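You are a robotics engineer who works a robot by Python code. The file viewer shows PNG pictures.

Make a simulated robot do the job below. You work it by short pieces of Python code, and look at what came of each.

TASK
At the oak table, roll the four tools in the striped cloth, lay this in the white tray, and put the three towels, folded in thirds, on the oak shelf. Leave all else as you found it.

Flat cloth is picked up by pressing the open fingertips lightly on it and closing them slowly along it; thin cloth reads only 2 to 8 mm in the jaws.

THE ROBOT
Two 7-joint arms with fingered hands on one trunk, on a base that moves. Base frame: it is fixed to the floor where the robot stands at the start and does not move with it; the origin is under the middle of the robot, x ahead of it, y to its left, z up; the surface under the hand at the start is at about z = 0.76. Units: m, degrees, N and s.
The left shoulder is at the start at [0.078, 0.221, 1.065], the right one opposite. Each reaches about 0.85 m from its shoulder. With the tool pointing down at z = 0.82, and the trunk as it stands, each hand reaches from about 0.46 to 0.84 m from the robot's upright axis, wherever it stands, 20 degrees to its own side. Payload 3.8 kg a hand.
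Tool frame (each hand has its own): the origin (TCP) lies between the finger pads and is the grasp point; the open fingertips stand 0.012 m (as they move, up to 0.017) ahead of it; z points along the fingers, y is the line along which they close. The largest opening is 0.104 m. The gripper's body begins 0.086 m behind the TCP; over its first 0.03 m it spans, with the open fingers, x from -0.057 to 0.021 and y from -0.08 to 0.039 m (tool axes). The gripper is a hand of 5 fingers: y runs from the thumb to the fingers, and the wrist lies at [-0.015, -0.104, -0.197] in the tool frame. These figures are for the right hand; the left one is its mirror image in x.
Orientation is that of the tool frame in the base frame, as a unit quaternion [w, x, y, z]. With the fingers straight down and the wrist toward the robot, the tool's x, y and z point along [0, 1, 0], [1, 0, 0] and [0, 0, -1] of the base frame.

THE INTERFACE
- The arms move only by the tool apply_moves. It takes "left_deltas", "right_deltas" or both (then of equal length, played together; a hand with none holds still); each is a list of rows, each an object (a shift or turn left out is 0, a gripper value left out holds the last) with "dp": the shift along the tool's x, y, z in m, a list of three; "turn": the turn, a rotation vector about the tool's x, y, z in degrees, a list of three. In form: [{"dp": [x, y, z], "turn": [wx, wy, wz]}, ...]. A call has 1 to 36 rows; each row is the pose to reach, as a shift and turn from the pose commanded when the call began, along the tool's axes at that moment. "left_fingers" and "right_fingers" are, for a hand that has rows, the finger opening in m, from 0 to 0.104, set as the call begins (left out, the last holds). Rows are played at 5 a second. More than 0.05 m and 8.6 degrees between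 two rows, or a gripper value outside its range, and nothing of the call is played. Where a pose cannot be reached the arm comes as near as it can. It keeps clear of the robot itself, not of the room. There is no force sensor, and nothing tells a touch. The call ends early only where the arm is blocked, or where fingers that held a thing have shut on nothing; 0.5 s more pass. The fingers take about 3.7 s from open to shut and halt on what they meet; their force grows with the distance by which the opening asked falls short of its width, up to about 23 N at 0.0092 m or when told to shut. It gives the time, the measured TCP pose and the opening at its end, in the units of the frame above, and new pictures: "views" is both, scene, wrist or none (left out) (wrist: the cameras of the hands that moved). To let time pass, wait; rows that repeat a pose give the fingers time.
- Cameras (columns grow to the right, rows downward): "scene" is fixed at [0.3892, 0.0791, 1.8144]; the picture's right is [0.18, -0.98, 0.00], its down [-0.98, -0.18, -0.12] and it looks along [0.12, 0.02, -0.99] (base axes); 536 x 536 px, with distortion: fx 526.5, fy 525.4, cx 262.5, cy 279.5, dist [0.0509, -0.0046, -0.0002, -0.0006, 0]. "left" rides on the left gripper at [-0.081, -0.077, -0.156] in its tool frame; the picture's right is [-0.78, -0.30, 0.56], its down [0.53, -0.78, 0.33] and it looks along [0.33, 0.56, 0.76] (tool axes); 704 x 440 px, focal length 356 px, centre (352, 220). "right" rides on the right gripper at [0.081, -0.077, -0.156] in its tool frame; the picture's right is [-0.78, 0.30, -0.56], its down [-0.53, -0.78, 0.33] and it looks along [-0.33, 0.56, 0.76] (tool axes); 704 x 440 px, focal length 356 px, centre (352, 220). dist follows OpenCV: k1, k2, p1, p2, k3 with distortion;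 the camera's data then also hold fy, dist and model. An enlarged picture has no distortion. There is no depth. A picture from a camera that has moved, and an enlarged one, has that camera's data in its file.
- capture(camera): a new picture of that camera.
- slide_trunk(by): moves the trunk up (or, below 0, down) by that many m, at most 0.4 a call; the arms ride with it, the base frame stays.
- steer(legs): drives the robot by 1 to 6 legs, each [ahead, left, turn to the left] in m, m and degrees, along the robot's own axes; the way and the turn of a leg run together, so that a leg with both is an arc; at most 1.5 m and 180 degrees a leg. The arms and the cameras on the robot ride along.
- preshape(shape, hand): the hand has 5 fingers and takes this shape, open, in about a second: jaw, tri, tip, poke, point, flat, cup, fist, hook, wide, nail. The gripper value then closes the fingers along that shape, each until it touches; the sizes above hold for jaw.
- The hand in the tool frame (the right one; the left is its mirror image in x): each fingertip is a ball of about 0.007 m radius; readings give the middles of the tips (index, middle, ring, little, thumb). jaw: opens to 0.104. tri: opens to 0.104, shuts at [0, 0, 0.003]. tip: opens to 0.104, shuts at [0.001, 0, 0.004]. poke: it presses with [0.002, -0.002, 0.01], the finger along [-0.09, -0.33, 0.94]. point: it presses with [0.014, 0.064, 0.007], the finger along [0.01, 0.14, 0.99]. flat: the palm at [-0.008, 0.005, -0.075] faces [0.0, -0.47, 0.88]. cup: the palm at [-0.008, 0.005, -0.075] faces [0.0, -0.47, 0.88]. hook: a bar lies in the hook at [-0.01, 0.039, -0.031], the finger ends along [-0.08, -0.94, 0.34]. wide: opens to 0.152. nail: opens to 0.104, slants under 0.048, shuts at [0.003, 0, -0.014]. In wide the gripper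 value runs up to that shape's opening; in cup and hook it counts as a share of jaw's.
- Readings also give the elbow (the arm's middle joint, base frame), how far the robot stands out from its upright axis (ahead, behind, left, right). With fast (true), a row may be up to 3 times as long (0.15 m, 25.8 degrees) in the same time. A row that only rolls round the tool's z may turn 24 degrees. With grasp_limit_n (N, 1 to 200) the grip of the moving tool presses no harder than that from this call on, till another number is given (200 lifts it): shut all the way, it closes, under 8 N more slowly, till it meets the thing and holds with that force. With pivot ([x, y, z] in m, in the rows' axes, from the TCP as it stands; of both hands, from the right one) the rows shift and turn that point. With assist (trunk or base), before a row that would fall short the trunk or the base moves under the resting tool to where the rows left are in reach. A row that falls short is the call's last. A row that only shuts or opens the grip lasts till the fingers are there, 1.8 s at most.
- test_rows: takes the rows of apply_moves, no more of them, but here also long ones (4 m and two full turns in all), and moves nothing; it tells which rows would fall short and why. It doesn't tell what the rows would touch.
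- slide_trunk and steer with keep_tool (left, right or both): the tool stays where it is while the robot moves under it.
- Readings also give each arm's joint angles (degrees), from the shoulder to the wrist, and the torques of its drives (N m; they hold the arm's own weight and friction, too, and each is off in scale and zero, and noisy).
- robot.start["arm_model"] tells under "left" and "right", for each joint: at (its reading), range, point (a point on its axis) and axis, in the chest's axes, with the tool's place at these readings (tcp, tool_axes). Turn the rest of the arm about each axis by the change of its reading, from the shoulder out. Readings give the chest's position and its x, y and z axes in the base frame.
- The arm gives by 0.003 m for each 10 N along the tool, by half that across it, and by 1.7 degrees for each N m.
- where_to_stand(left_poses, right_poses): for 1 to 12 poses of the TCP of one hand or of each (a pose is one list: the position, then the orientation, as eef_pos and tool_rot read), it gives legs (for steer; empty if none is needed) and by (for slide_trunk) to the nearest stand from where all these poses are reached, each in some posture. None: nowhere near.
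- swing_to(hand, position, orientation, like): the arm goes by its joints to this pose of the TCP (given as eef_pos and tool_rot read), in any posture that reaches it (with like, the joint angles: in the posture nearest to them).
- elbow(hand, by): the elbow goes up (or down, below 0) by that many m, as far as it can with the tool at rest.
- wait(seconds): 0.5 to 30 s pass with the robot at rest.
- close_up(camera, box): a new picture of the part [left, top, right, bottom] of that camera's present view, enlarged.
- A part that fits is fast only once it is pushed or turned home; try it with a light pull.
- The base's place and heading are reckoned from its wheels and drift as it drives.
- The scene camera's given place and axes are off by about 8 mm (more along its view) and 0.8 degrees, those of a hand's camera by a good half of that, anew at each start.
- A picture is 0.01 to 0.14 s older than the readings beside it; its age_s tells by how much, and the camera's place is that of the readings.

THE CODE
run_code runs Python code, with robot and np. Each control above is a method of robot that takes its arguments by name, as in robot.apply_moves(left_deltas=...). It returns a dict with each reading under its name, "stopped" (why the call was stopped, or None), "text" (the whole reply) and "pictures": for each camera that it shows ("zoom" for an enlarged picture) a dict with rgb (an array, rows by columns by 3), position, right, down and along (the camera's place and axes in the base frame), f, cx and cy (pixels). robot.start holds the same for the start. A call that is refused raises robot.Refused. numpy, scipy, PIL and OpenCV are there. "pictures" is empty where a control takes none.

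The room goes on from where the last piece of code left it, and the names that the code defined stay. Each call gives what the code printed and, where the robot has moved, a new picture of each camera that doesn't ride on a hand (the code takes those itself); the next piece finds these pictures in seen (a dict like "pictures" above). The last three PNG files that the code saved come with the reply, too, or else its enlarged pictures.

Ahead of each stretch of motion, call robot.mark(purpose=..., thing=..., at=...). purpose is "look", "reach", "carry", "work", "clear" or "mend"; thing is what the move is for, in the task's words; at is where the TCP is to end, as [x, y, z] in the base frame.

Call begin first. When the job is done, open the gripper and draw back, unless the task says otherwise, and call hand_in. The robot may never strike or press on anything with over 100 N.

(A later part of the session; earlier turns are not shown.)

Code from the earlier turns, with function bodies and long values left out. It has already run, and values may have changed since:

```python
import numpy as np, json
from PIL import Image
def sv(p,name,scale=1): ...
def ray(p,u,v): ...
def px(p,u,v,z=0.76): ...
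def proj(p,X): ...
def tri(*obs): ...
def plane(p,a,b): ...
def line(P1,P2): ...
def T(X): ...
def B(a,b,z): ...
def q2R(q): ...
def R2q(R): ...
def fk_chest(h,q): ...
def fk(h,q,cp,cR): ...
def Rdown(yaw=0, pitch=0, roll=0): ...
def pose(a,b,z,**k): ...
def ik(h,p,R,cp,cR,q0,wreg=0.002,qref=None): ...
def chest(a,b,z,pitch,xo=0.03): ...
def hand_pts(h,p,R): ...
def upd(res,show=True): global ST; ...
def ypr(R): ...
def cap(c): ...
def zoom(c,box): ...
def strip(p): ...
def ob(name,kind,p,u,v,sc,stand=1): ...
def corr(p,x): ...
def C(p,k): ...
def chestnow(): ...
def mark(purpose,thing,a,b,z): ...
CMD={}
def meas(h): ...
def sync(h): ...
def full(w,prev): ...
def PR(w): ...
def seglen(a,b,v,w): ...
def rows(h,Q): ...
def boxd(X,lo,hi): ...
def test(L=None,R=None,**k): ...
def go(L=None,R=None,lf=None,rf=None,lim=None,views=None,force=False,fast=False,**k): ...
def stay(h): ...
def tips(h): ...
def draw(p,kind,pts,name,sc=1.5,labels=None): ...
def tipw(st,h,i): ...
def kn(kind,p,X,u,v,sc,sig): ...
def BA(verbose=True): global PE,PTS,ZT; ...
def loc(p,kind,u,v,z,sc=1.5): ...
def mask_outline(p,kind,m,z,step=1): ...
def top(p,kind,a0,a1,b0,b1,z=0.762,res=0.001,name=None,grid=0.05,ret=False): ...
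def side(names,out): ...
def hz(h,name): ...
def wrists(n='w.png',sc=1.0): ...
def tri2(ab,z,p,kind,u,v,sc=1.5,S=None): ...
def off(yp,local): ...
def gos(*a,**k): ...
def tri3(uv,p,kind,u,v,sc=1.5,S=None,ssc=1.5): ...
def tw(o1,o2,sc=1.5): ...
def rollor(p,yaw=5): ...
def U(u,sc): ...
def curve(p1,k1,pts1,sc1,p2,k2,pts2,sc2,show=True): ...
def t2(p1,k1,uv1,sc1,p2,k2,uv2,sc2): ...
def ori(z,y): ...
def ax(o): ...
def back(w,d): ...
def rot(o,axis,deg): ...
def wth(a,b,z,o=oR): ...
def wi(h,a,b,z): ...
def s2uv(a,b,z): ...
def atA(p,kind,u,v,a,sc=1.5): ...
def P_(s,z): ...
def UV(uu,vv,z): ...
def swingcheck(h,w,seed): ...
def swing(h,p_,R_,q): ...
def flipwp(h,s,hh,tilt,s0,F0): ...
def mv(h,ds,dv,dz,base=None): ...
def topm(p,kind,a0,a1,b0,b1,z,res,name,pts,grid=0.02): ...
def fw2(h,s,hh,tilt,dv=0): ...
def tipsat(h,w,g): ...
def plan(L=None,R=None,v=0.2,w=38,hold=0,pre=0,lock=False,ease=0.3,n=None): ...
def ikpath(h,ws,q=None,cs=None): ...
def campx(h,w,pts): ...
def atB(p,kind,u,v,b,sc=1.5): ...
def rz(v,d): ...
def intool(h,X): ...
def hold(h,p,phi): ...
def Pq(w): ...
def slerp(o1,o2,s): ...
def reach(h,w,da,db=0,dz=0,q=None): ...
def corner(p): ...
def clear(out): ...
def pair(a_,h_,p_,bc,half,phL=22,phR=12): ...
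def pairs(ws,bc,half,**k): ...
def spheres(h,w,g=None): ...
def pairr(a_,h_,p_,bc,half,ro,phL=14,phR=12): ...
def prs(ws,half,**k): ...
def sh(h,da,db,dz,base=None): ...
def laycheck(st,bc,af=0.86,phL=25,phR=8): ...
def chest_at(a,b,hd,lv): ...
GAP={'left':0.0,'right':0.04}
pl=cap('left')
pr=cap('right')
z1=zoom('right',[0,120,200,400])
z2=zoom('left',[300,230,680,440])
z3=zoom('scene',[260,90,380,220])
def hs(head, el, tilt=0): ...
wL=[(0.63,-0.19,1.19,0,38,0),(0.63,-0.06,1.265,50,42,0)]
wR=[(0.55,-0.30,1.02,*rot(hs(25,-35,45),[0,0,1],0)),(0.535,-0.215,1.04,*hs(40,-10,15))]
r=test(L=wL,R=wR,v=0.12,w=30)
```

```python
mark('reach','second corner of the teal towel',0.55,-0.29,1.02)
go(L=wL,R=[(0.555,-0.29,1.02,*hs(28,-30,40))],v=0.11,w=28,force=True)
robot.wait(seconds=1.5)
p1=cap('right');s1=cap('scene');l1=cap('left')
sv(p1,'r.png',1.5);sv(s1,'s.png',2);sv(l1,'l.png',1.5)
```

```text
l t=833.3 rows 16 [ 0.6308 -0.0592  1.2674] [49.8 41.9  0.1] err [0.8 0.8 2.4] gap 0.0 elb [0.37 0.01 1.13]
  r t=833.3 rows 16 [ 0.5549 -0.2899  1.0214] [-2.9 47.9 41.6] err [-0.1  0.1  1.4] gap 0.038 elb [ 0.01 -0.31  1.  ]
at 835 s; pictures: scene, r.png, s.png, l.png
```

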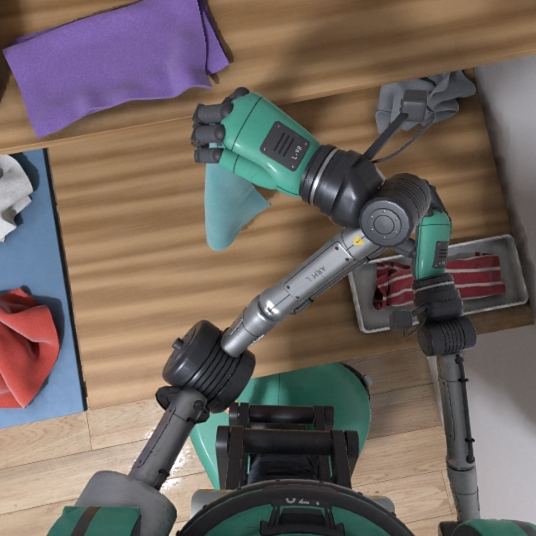

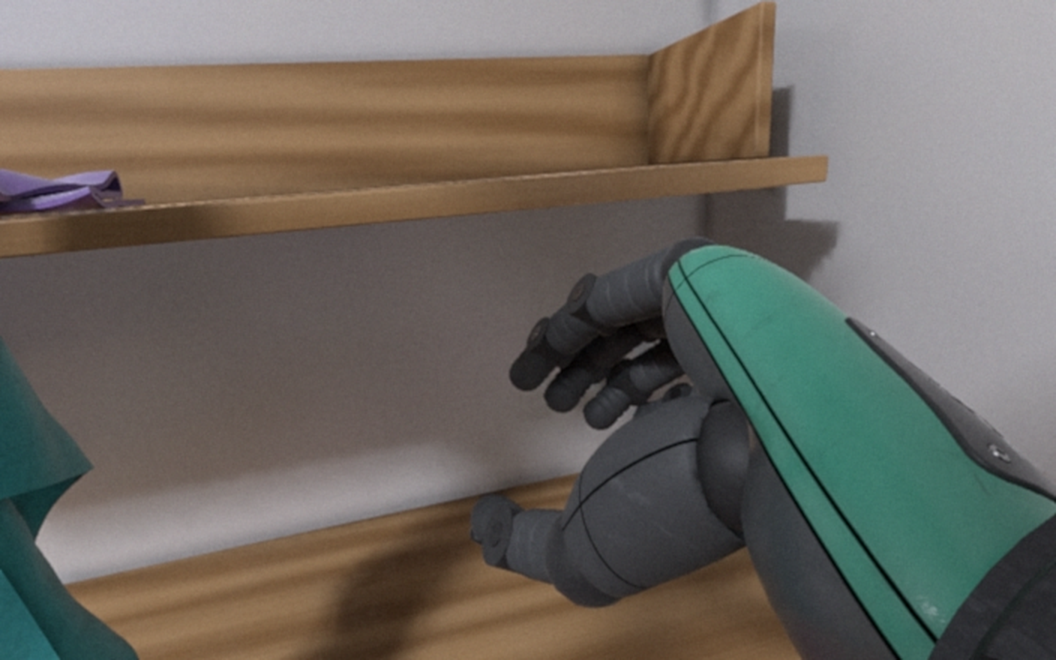

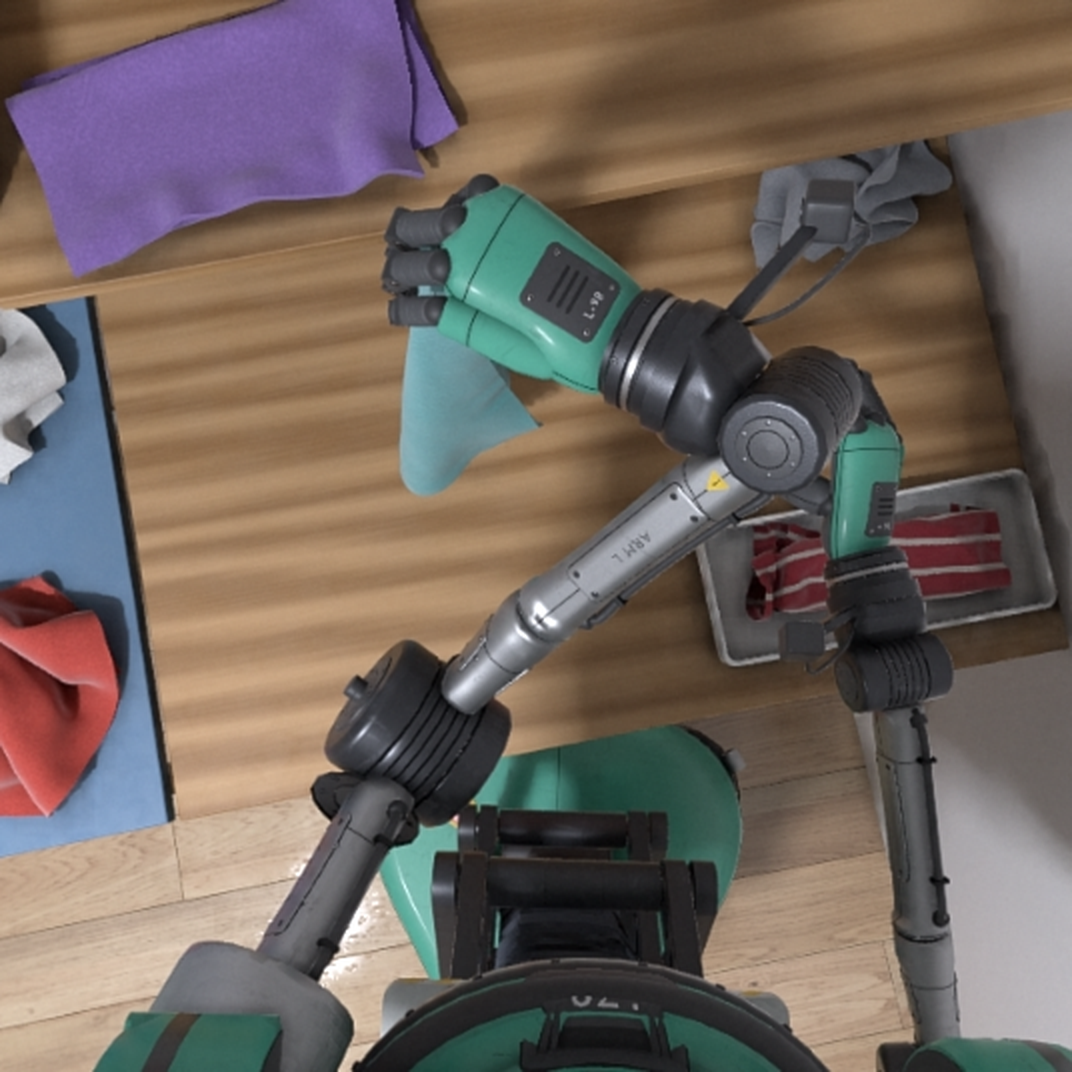

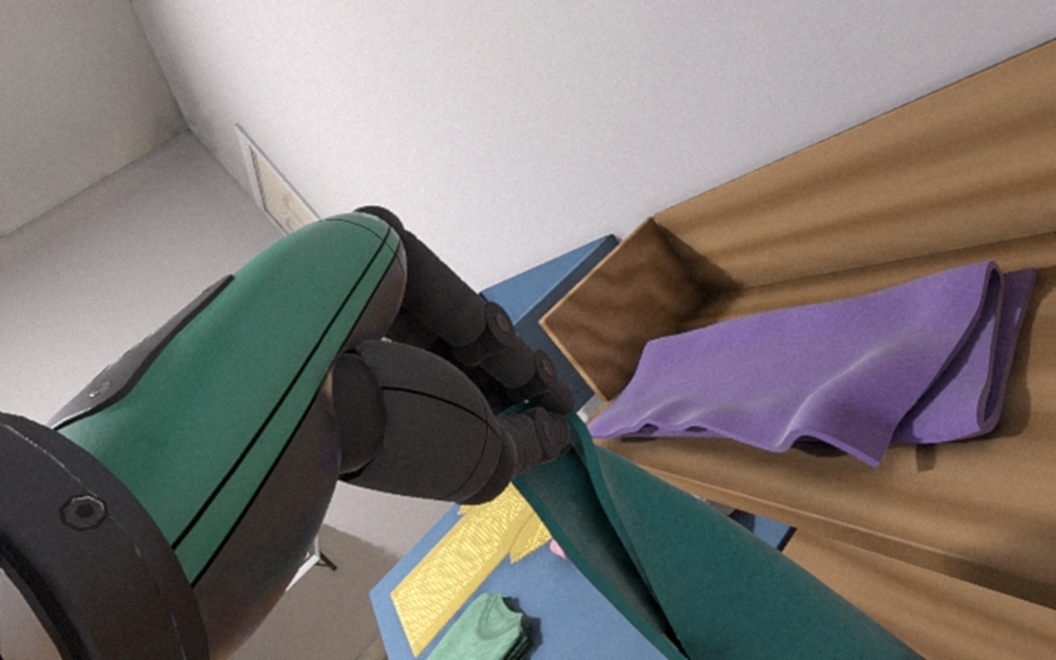

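```python
print(CMD)
print(t2(p1,'right',(93,467),1.5,s1,'scene',(540,427),2))
p1=cap('right');s1=cap('scene')
sv(p1,'r.png',1.5)
z3=zoom('scene',[180,130,300,260]);sv(z3,'z3.png',1.5)
z1=zoom('right',[0,190,200,440]);sv(z1,'z1.png',1.5)
```

```text
{'left': array([ 0.63 , -0.06 ,  1.265, 50.   , 42.   ,  0.   ]), 'right': array([ 0.555 , -0.29  ,  1.02  , -2.7897, 48.0699, 41.5608])}
(array([ 0.58  , -0.1278,  1.0241]), 0.0187)
at 839 s; pictures: r.png, z3.png, z1.png
```

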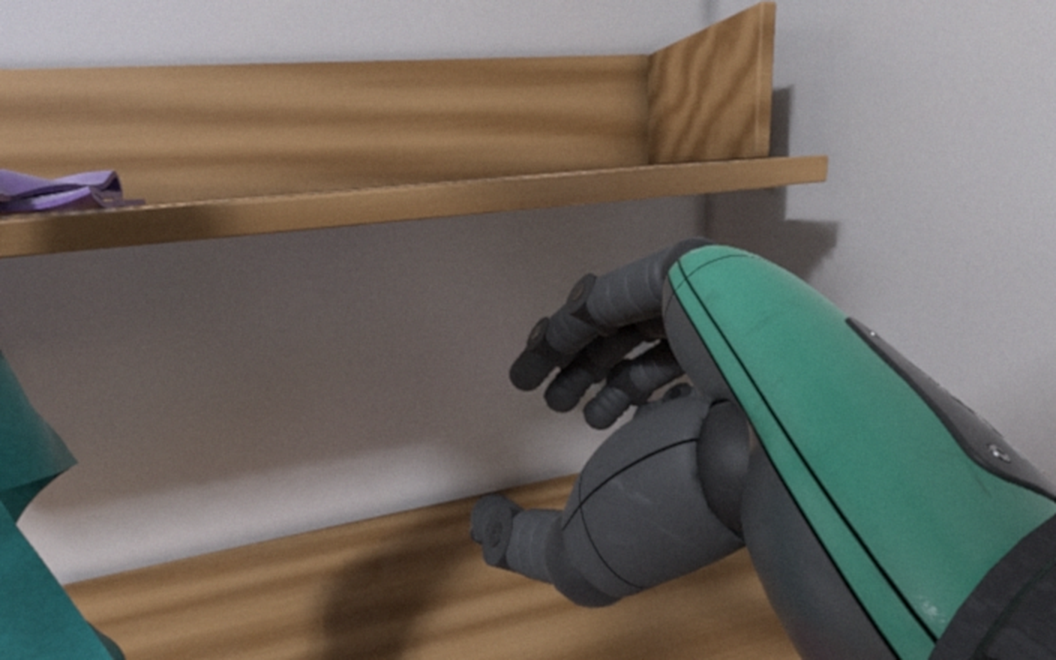

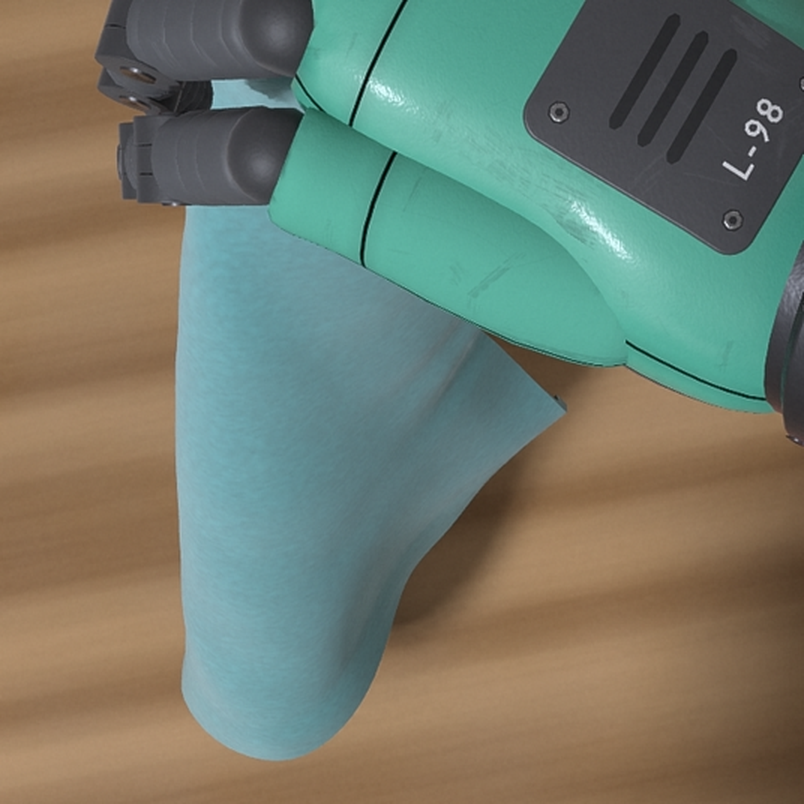

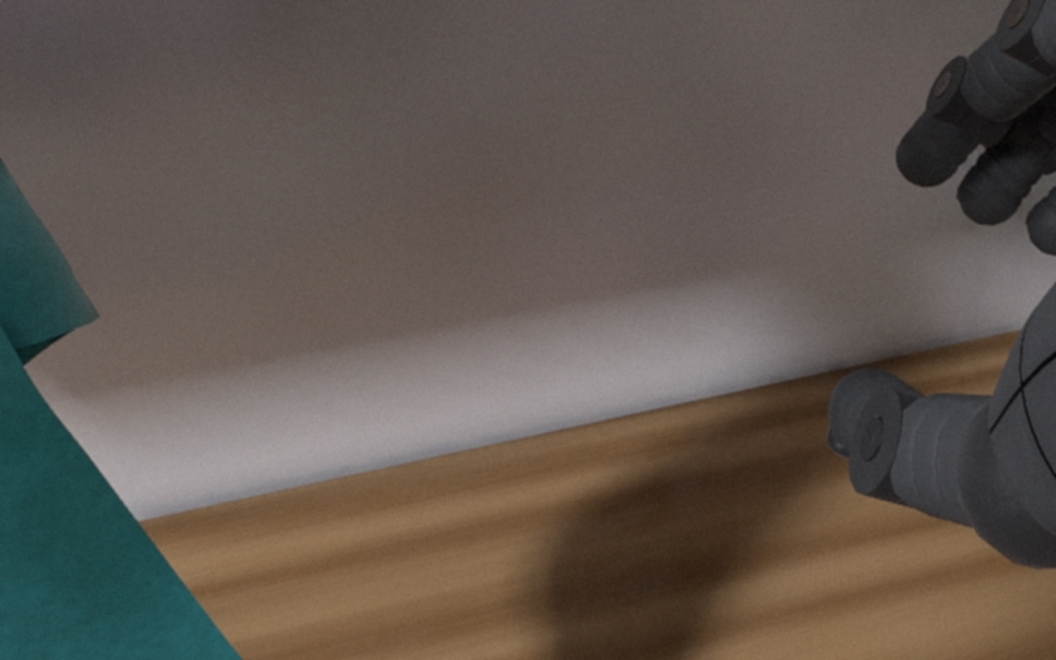

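```python
w=(0.535,-0.22,1.04,*hs(48,-15,22))
print(campx('right',w,[(0.58,-0.128,1.024),(0.63,-0.11,1.02),(0.63,-0.06,1.2),(0.63,-0.06,0.8)]))
ikpath('right',[w])
mark('reach','second corner of the teal towel',*w[:3])
go(R=[w],v=0.1,w=28,force=True)
robot.wait(seconds=3)
p2=cap('right');s2=cap('scene')
sv(p2,'r.png',1.5);z3=zoom('scene',[180,130,300,260]);sv(z3,'z3.png',1.5)
```

```text
[[356. 491.]
 [355. 456.]
 [ 53. 201.]
 [465. 736.]]
r [ 0.535 -0.22   1.04  15.356 54.425 63.584] [-12.  24. -16. 120.  34.  -9.  48.] 0.0 24 elb [ 0.01 -0.37  1.01]
  r t=841.3 rows 7 [ 0.5348 -0.2198  1.0409] [15.3 54.2 63.4] err [-0.2  0.2  0.9] gap 0.038 elb [ 0.01 -0.36  1.01]
at 845 s; pictures: scene, r.png, z3.png
```

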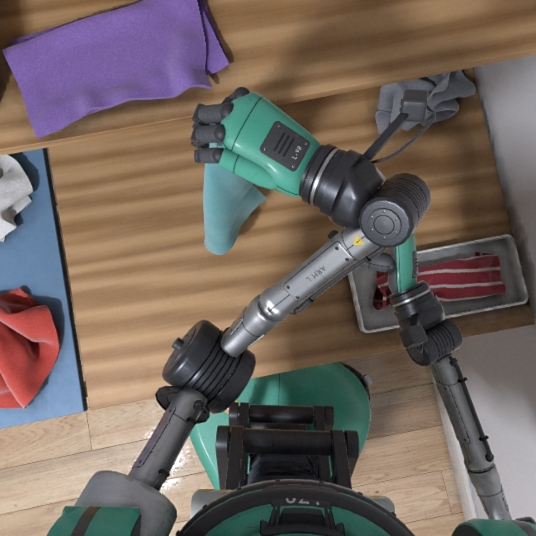

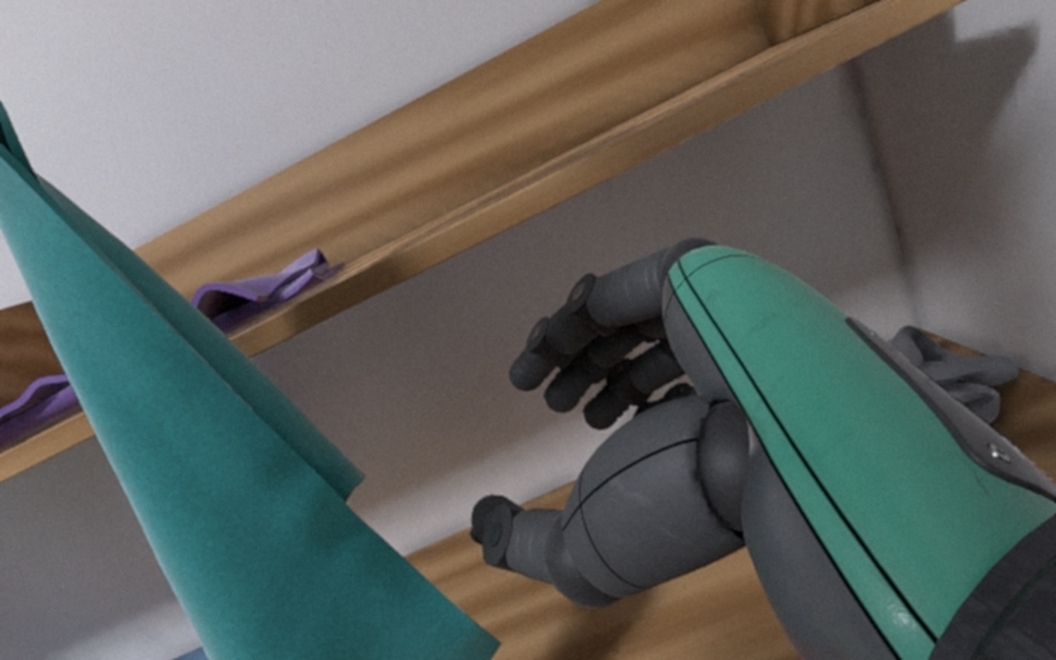

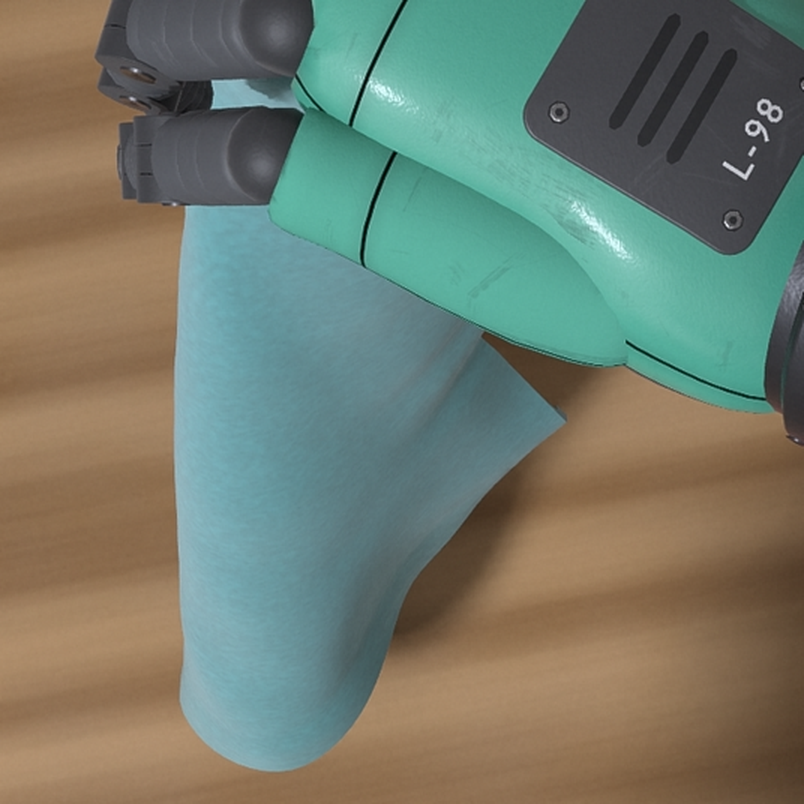

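```python
print('C',t2(p2,'right',(500,643),1.5,s2,'scene',(528,414),2))
print('A?',t2(p2,'right',(362,478),1.5,p1,'right',(76,461),1.5))
ims=[]
for i in range(4):
    p=cap('right');ims.append(Image.fromarray(p['rgb'][200:440,130:370]).resize((480,480),Image.LANCZOS))
im=Image.new('RGB',(960,960))
for i,x in enumerate(ims): im.paste(x,((i%2)*480,(i//2)*480))
im.save('m.png')
z1=zoom('right',[130,220,330,400]);sv(z1,'z1.png',1.5)
l1=cap('left');sv(l1,'l.png',1.5)
```

```text
C (array([ 0.6232, -0.1178,  0.871 ]), 0.0068)
A? (array([ 0.7513, -0.0458,  0.9609]), 0.0031)
at 845 s; pictures: m.png, z1.png, l.png
```

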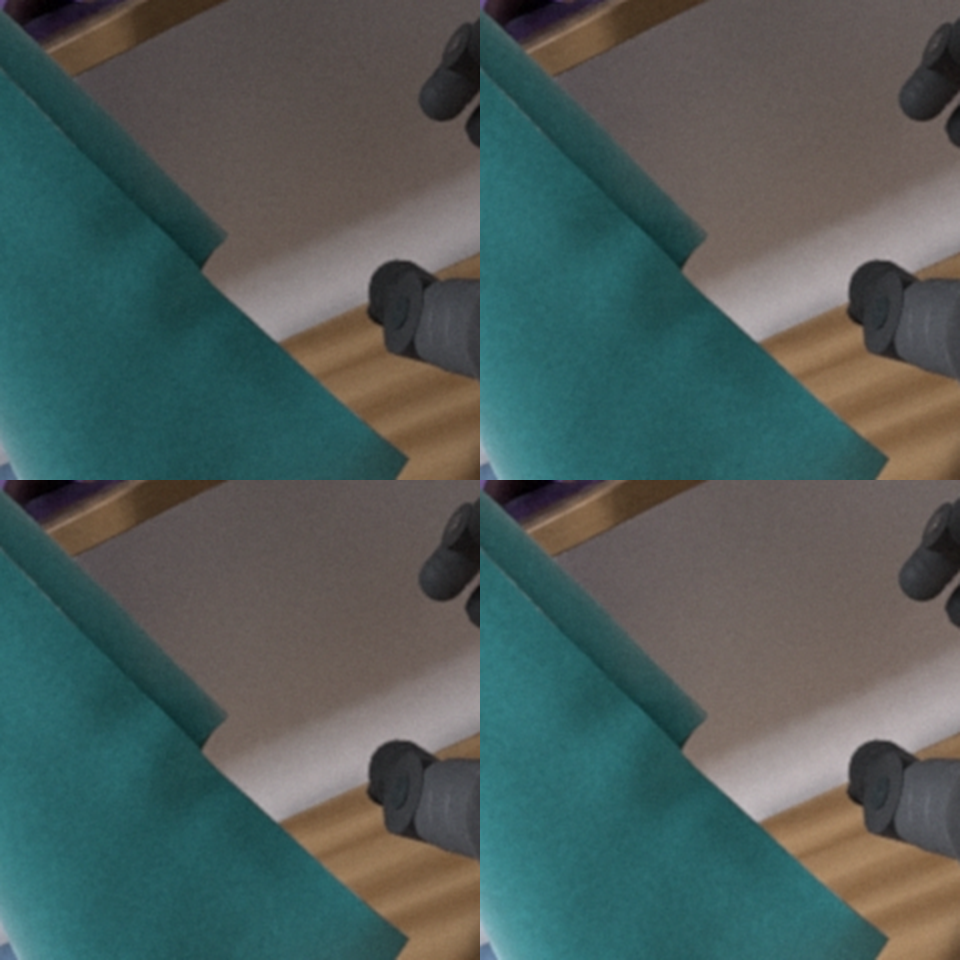

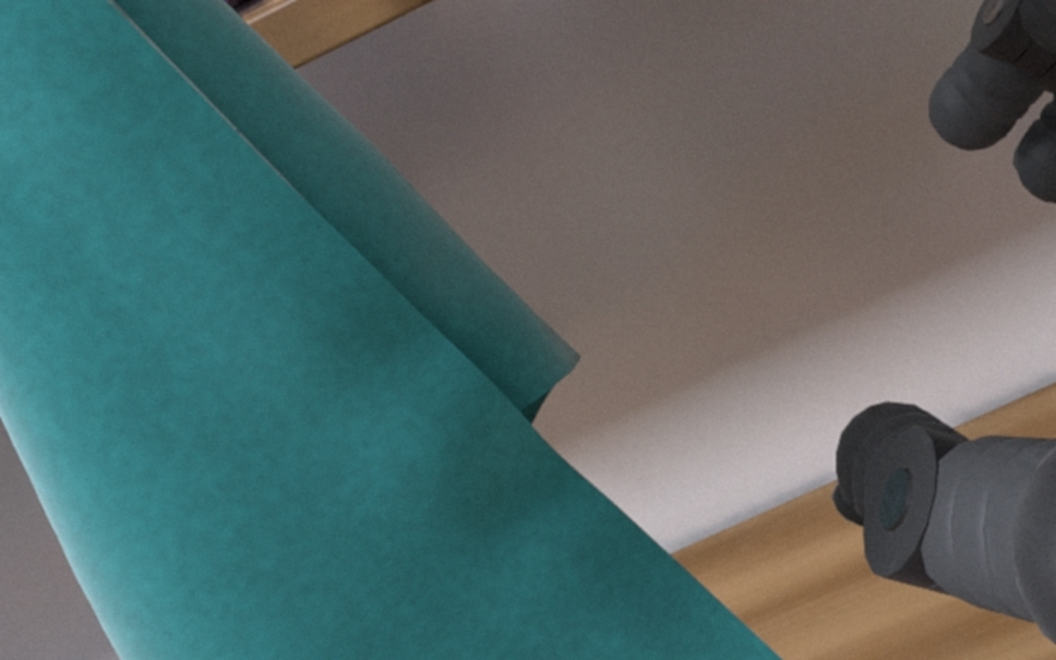

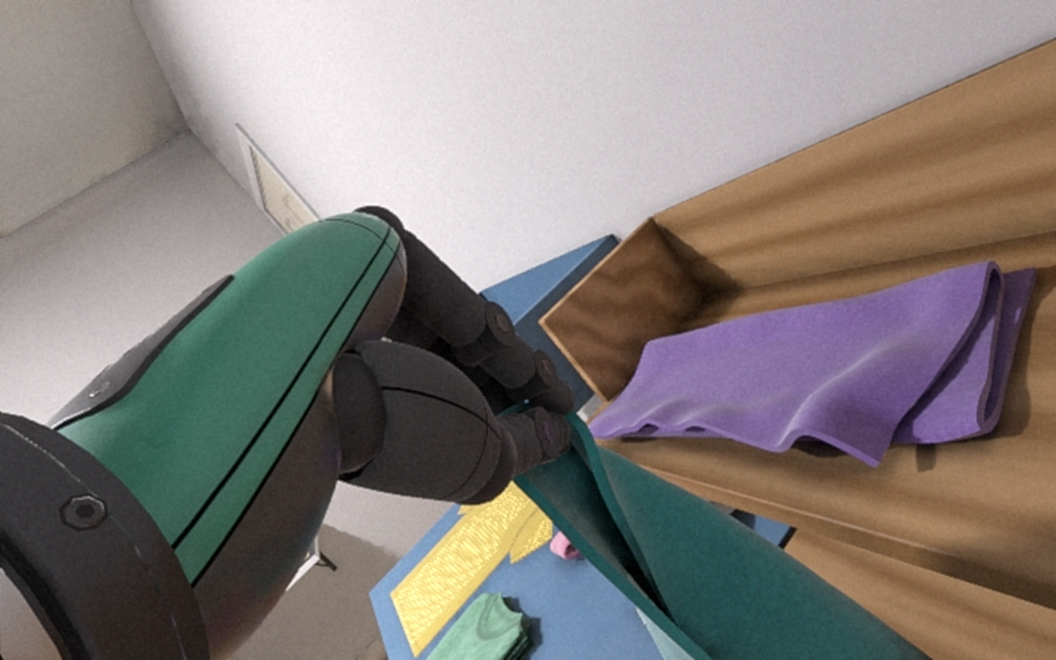

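```python
wL=[(0.635,-0.025,1.215,47,42,0),(0.632,-0.04,1.165,42,41,0),(0.615,-0.215,1.15,20,40,0)]
wR=[(0.53,-0.26,1.02,*hs(46,-17,24)),(0.525,-0.31,0.98,*hs(45,-19,26)),(0.525,-0.355,0.95,*hs(45,-20,26))]
r=test(L=wL,R=wR,v=0.1,w=30,lock=True);print(r['text'][:100])
ikpath('right',wR);ikpath('left',wL)
print(campx('right',wR[-1],[(0.60,-0.25,0.9),(0.615,-0.215,1.15),(0.63,-0.06,0.77)]))
```

```text
17 rows {'shelf': 0.072, 'wall': 0.121, 'hands': 0.145, 'ends': 0.281}
every row is in reach
left fingertips at the last pose, as now bent (base frame): [[0.659, 0.02, 1.15], [0.647, 0.035, 1.15], [0.633, 0.043, 1.152], [0.618, 0.05, 1.162], [0.648, 0.019, 1.145]]
right fingertips at the last pose, as now bent (base frame): [[0.641, -0.141, 0.966], [0.646, -0.148, 0.952], [0.649, -0.16, 0.939], [0.65, -0.177, 0.932], [0.595, -0.132, 0.939]]
every row is in reach
left fingertips at the last pose, as now bent (base frame): [[0.659, 0.02, 1.1
r [ 0.53  -0.26   1.02  12.708 53.069 60.883] [-13.  31. -14. 118.  40.  -4.  46.] 0.0 26 elb [-0.   -0.4   1.03]
r [ 0.525 -0.31   0.98  11.276 51.851 58.193] [-11.  44. -19. 109.  47.   9.  47.] 0.0 35 elb [ 0.   -0.45  1.06]
r [ 0.525 -0.355  0.95   9.96  50.298 57.628] [ -5.  53. -27. 101.  47.  18.  55.] 0.0 43 elb [ 0.02 -0.49  1.09]
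l [ 0.635 -0.025  1.215 47.    42.     0.   ] [  39.  -15.  -30.   97.  -80. -105.   45.] 0.0 8 elb [0.33 0.03 1.08]
l [ 0.632 -0.04   1.165 42.    41.     0.   ] [  32.  -13.  -33.   99.  -76. -102.   50.] 0.0 10 elb [0.31 0.05 1.05]
l [ 0.615 -0.215  1.15  20.    40.     0.   ] [  44.  -16.  -52.   83.  -54. -103.   62.] 0.0 7 elb [0.34 0.02 1.09]
[[358. 507.]
 [ 15.  34.]
 [188. 729.]]
at 845 s; pictures: scene
```

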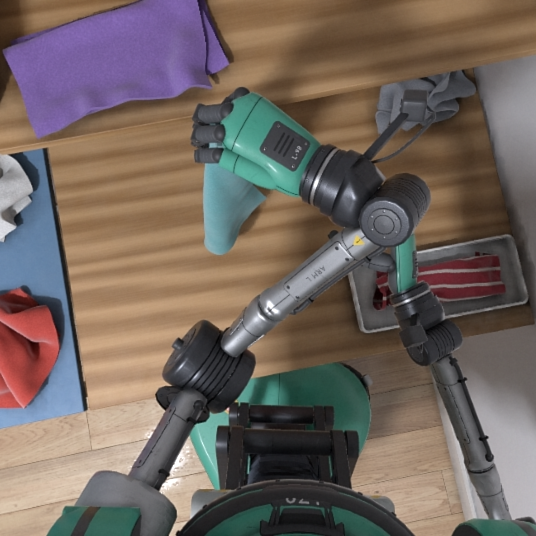

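```python
wL=[(0.635,-0.025,1.205,47,42,0),(0.632,-0.04,1.135,42,41,0),(0.615,-0.22,1.125,20,40,0)]
wR=[(0.53,-0.26,1.02,*hs(46,-17,24)),(0.525,-0.31,0.98,*hs(45,-19,26)),(0.525,-0.355,0.945,*hs(45,-20,26))]
r=test(L=wL,R=wR,v=0.1,w=30,lock=True);print(r['text'][:60])
mark('work','teal towel: trail it so the second corner hangs free',*wL[-1][:3])
go(L=wL,R=wR,v=0.09,w=28,lock=True,force=True)
robot.wait(seconds=1.5)
p1=cap('right');s1=cap('scene');l1=cap('left')
sv(p1,'r.png',1.5);sv(s1,'s.png',2);sv(l1,'l.png',1.5)
```

```text
18 rows {'shelf': 0.057, 'wall': 0.121, 'hands': 0.126, 'ends': 0.281}
every row is in reach
left fingertips at the last pose, as now bent (base frame): [[0.661, 0.015, 1.125], [0.649, 0.03, 1.125], [0.635, 0.039, 1.127], [0.62, 0.046, 1.137], [0.65, 0.015, 1.12]]
right fingertips at the last pose, as now bent (base frame): [[0.641, -0.141, 0.961], [0.646, -0.148, 0.947], [0.649, -0.16, 0.934], [0.65, -0.177, 0.927], [0.595, -0.132, 0.934]]
every row is in reach
left fingertips at the last pose, as n
  l t=849.4 rows 20 [ 0.6157 -0.22    1.1274] [19.9 40.2 -0.1] err [ 0.7 -0.   2.4] gap 0.0 elb [0.39 0.04 1.14]
  r t=849.4 rows 20 [ 0.5249 -0.3548  0.9463] [10.2 51.  57.8] err [-0.1  0.2  1.3] gap 0.038 elb [ 0.02 -0.48  1.09]
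at 851 s; pictures: scene, r.png, s.png, l.png
```

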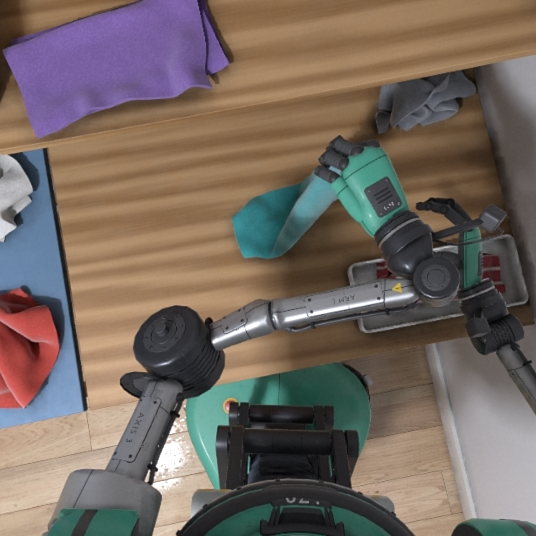

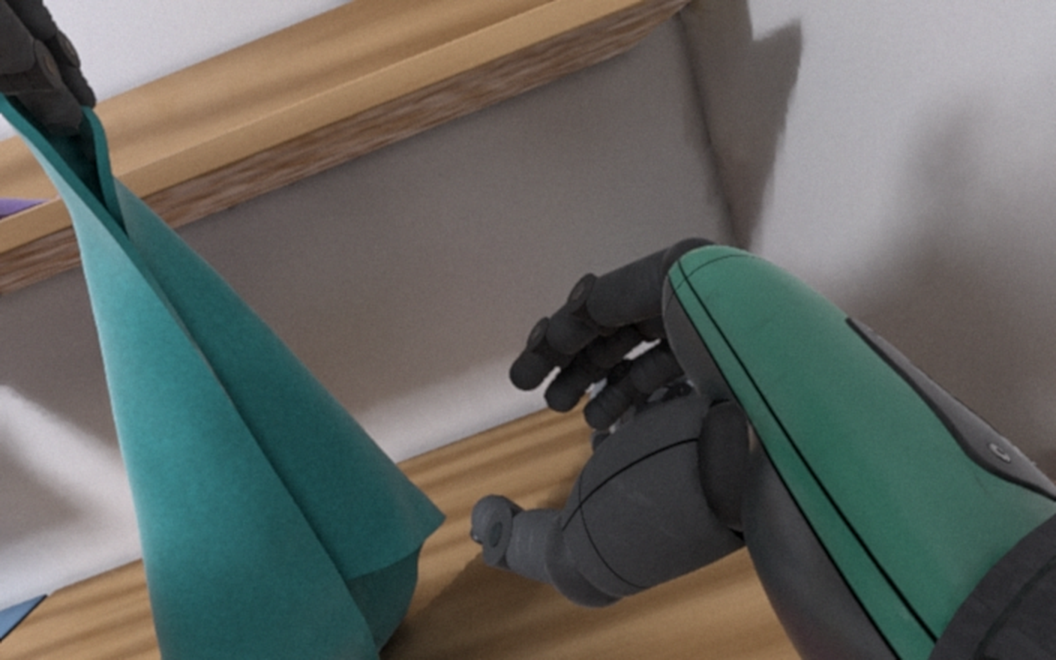

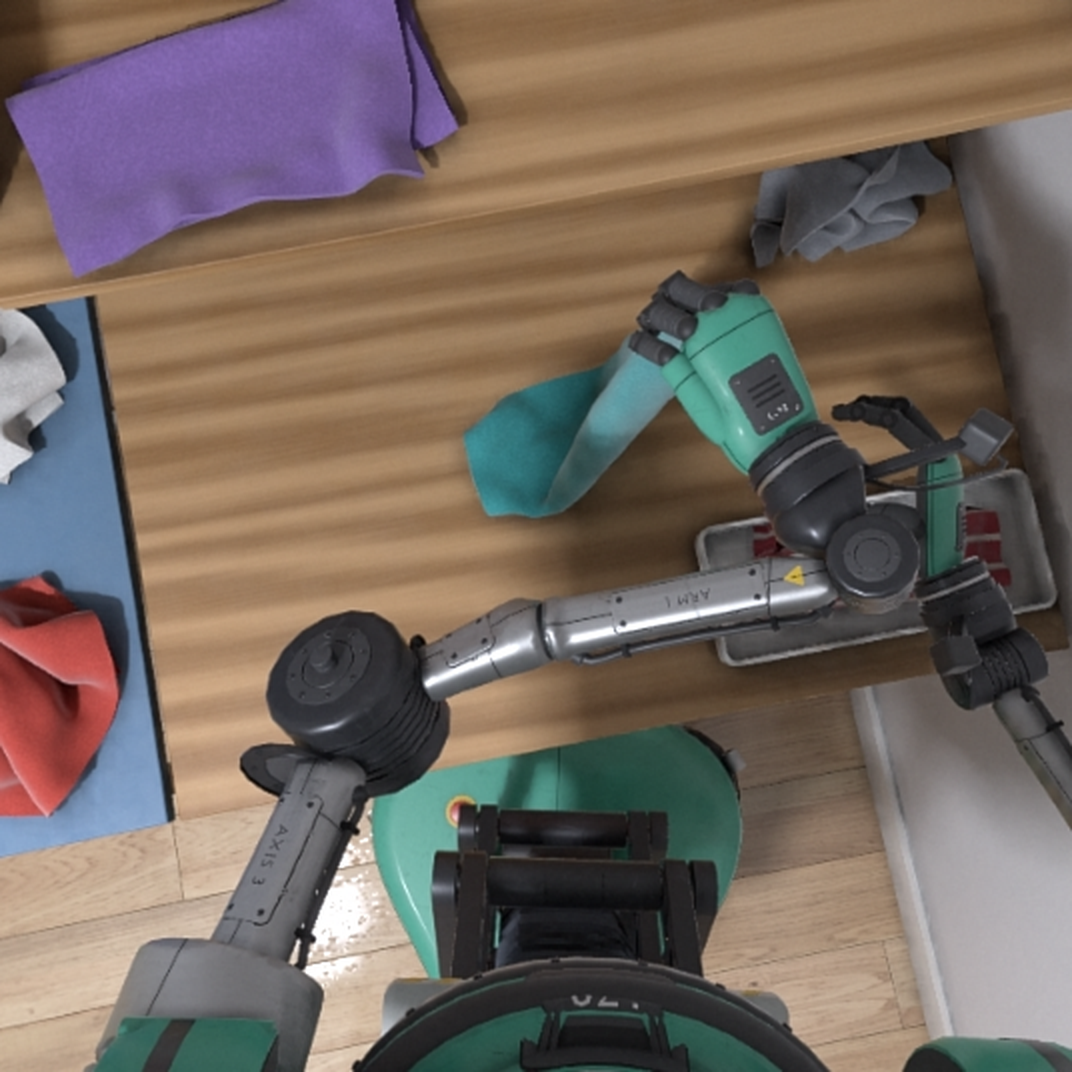

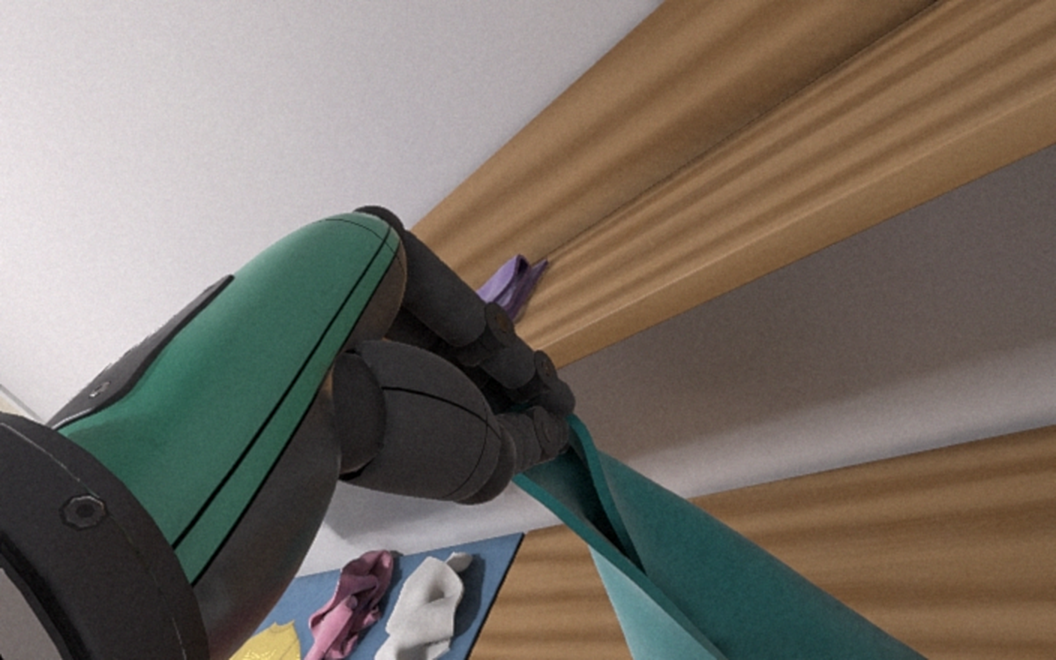

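```python
z1=zoom('right',[0,40,200,240]);sv(z1,'z1.png',1.5)
z2=zoom('left',[300,240,560,440]);sv(z2,'z2.png',1.5)
print('short');curve(p1,'right',[(90,112),(101,140),(108,185),(120,222)],1.5,l1,'left',[(570,415),(585,440),(600,480),(618,530),(638,568)],1.5)
print('long');curve(p1,'right',[(20,120),(60,160),(100,205),(128,240),(170,300),(210,365)],1.5,l1,'left',[(515,480),(560,515),(600,545),(645,582),(722,658)],1.5)
for w in [(0.62,-0.20,1.17,25,5,0),(0.62,-0.15,1.2,35,5,0),(0.62,-0.12,1.2,45,5,0)]:
    ikpath('left',[w])
```

```text
short
(90, 112) [ 0.6206 -0.2267  1.1186] 0.0003 [570. 415.]
(101, 140) [ 0.6248 -0.2217  1.1084] 0.0 [580. 431.]
(108, 185) [ 0.6524 -0.1972  1.0959] 0.0 [575. 423.]
(120, 222) [ 0.602  -0.2233  1.0717] 0.0 [626. 546.]
long
(20, 120) [ 0.5913 -0.2176  1.1162] 0.0 [525. 488.]
(60, 160) [ 0.591  -0.2227  1.0988] 0.0 [569. 521.]
(100, 205) [ 0.5921 -0.2261  1.079 ] 0.0 [613. 556.]
(128, 240) [ 0.5933 -0.2275  1.0632] 0.0 [645. 582.]
(170, 300) [ 0.5936 -0.2292  1.0348] 0.0 [696. 632.]
(210, 365) [ 0.6059 -0.2193  1.0007] 0.0021 [721. 657.]
l [ 0.62 -0.2   1.17 25.    5.    0.  ] [ 110.    3. -100.   75.   70.  -99.  106.] 0.0 16 elb [0.44 0.08 1.37]
l [ 0.62 -0.15  1.2  35.    5.    0.  ] [  57.  -23.  -20.   79.  -48. -115.   49.] 0.0774 0 elb [ 0.37 -0.01  1.15]
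l [ 0.62 -0.12  1.2  45.    5.    0.  ] [  56.  -23.  -15.   80.  -58. -115.   50.] 0.1102 0 elb [ 0.37 -0.01  1.15]
at 851 s; pictures: z1.png, z2.png
```

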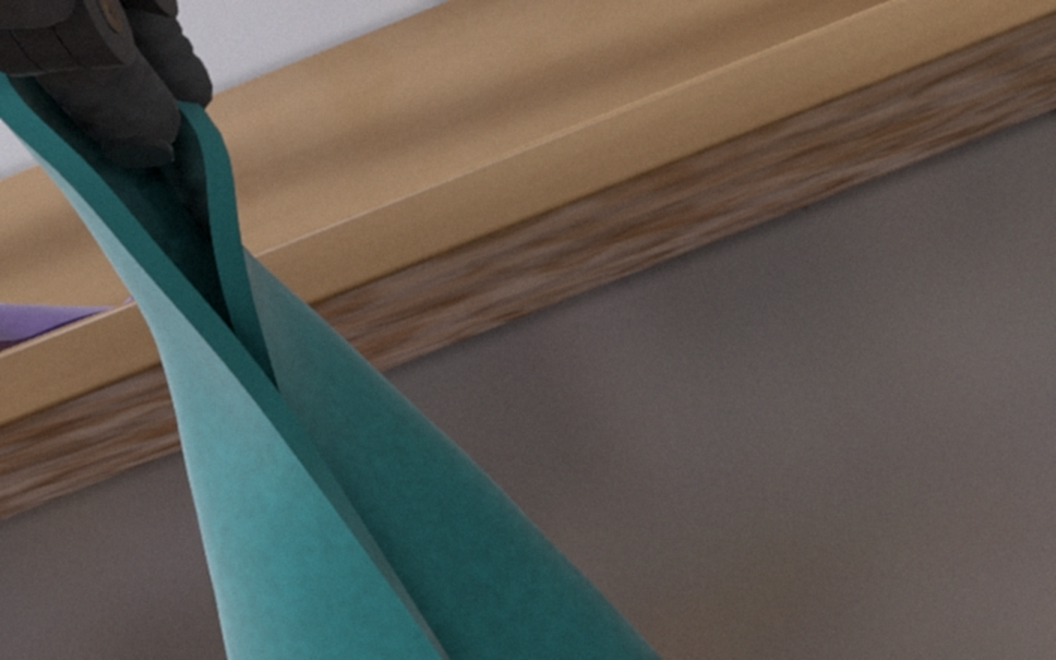

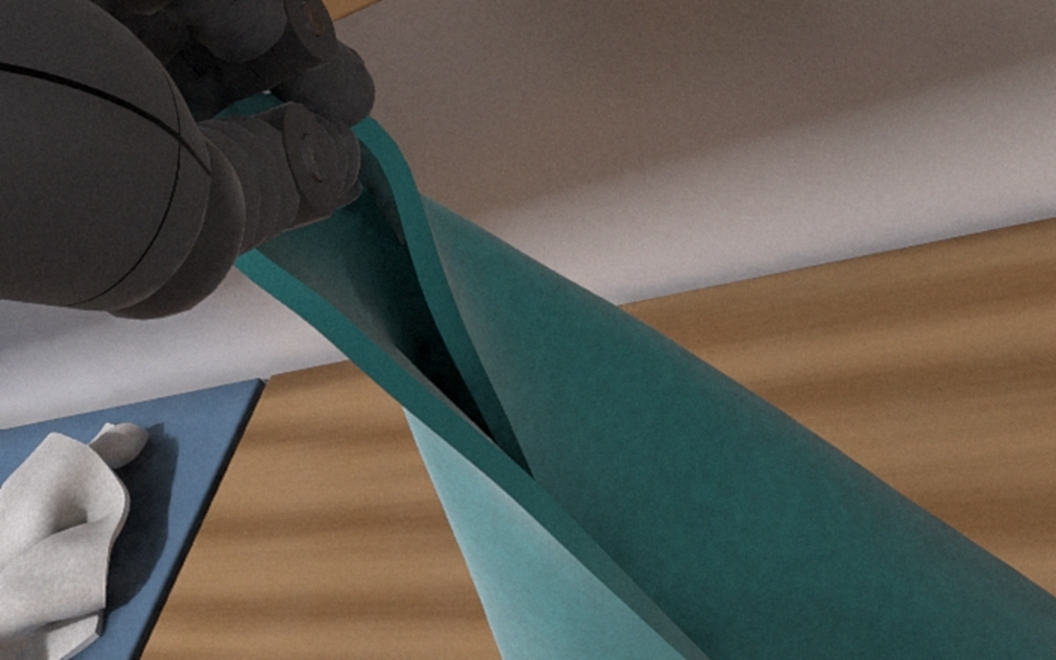

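```python
import time
Bt=np.array([0.6157,-0.22,1.127])
for uv in [(445,517),(345,578),(380,655),(330,395)]:
    print(uv)
    for a_ in (0.58,0.60,0.62,0.64,0.66,0.68):
        X=atA(p1,'right',*uv,a_);print('  ',X.round(3),np.linalg.norm(X-Bt).round(3))
print(curve(p1,'right',[(200,255),(250,308),(300,362)],1.5,l1,'left',[(600,450),(700,510),(800,575),(925,658)],1.5))
z3=zoom('scene',[220,120,400,280]);sv(z3,'z3.png',1.5)
```

```text
(445, 517)
   [ 0.58  -0.298  0.894] 0.248
   [ 0.6   -0.291  0.881] 0.257
   [ 0.62  -0.284  0.868] 0.267
   [ 0.64  -0.277  0.855] 0.279
   [ 0.66  -0.27   0.841] 0.293
   [ 0.68  -0.264  0.828] 0.309
(345, 578)
   [ 0.58  -0.239  0.881] 0.249
   [ 0.6   -0.227  0.867] 0.26
   [ 0.62  -0.215  0.853] 0.274
   [ 0.64  -0.203  0.839] 0.29
   [ 0.66  -0.191  0.825] 0.307
   [ 0.68  -0.179  0.811] 0.326
(380, 655)
   [ 0.58  -0.233  0.829] 0.3
   [ 0.6   -0.221  0.811] 0.317
   [ 0.62  -0.208  0.792] 0.335
   [ 0.64  -0.196  0.773] 0.356
   [ 0.66  -0.183  0.754] 0.377
   [ 0.68  -0.17   0.735] 0.4
(330, 395)
   [ 0.58  -0.277  0.973] 0.168
   [ 0.6   -0.268  0.967] 0.168
   [ 0.62  -0.259  0.961] 0.171
   [ 0.64  -0.251  0.955] 0.177
   [ 0.66  -0.242  0.949] 0.185
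   [ 0.68  -0.233  0.943] 0.196
(200, 255) [ 0.6409 -0.2261  1.0487] 0.0001 [686. 502.]
(250, 308) [ 0.6484 -0.2314  1.0143] 0.0 [744. 539.]
(300, 362) [ 0.6572 -0.237   0.9747] 0.0001 [803. 577.]
[[ 0.6409 -0.2261  1.0487]
 [ 0.6484 -0.2314  1.0143]
 [ 0.6572 -0.237   0.9747]]
at 851 s; pictures: z3.png
```

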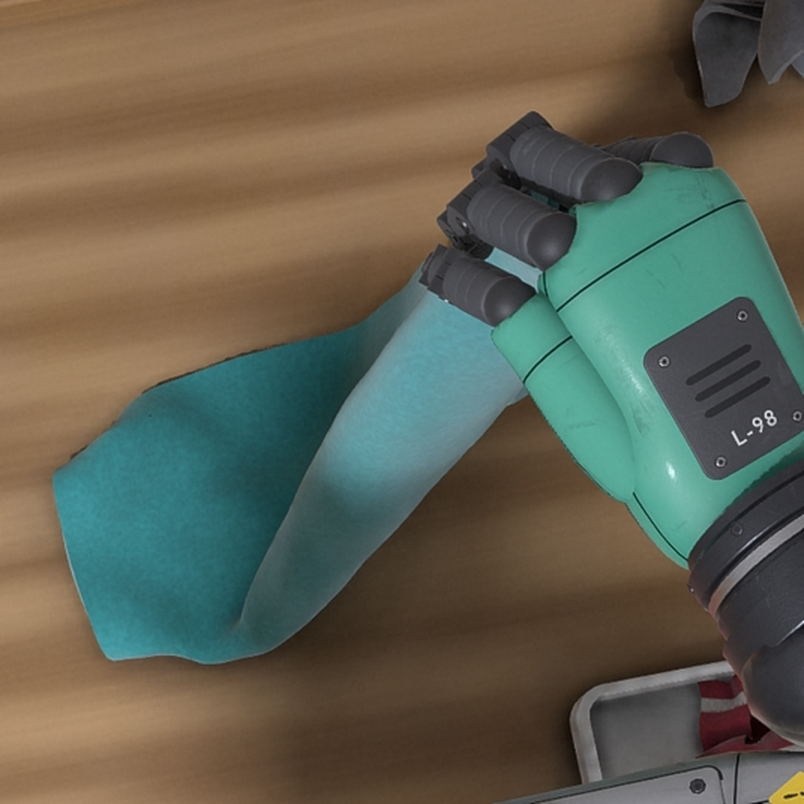

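```python
oF=hs(64,-27,8)
w=(0.605,-0.312,0.92,*oF)
GAP['right']=0.09
r=test(R=[w]);print(r['text'][:30]);ikpath('right',[w])
mark('reach','short flap of the teal towel',0.64,-0.245,0.89)
go(R=[w],rf=0.09,v=0.1,w=28,force=True)
p2=cap('right');s2=cap('scene')
sv(p2,'r.png',1.5)
```

```text
5 rows {'shelf': 0.126, 'wall': 0.121, 'hands': 0.088, 'ends': 0.234}
every row is in reach
right fingertips at the last pose, as now bent (base frame): [[0.703, -0.066, 0.929], [0.705, -0.074, 0.914], [0.707, -0.085, 0.9], [0.709, -0.102, 0.894], [0.65, -0.068, 0.917]]
every row is in reach
right fi
r [ 0.605 -0.312  0.92  -8.799 15.277 61.925] [ 45.  53. -77.  84.  37.  11.  92.] 0.0 60 elb [ 0.15 -0.51  1.14]
  r t=853.3 rows 7 [ 0.6048 -0.3116  0.9213] [-8.4 16.1 62. ] err [-0.2  0.4  1.3] gap 0.0916 elb [ 0.15 -0.51  1.14]
at 853 s; pictures: scene, r.png
```

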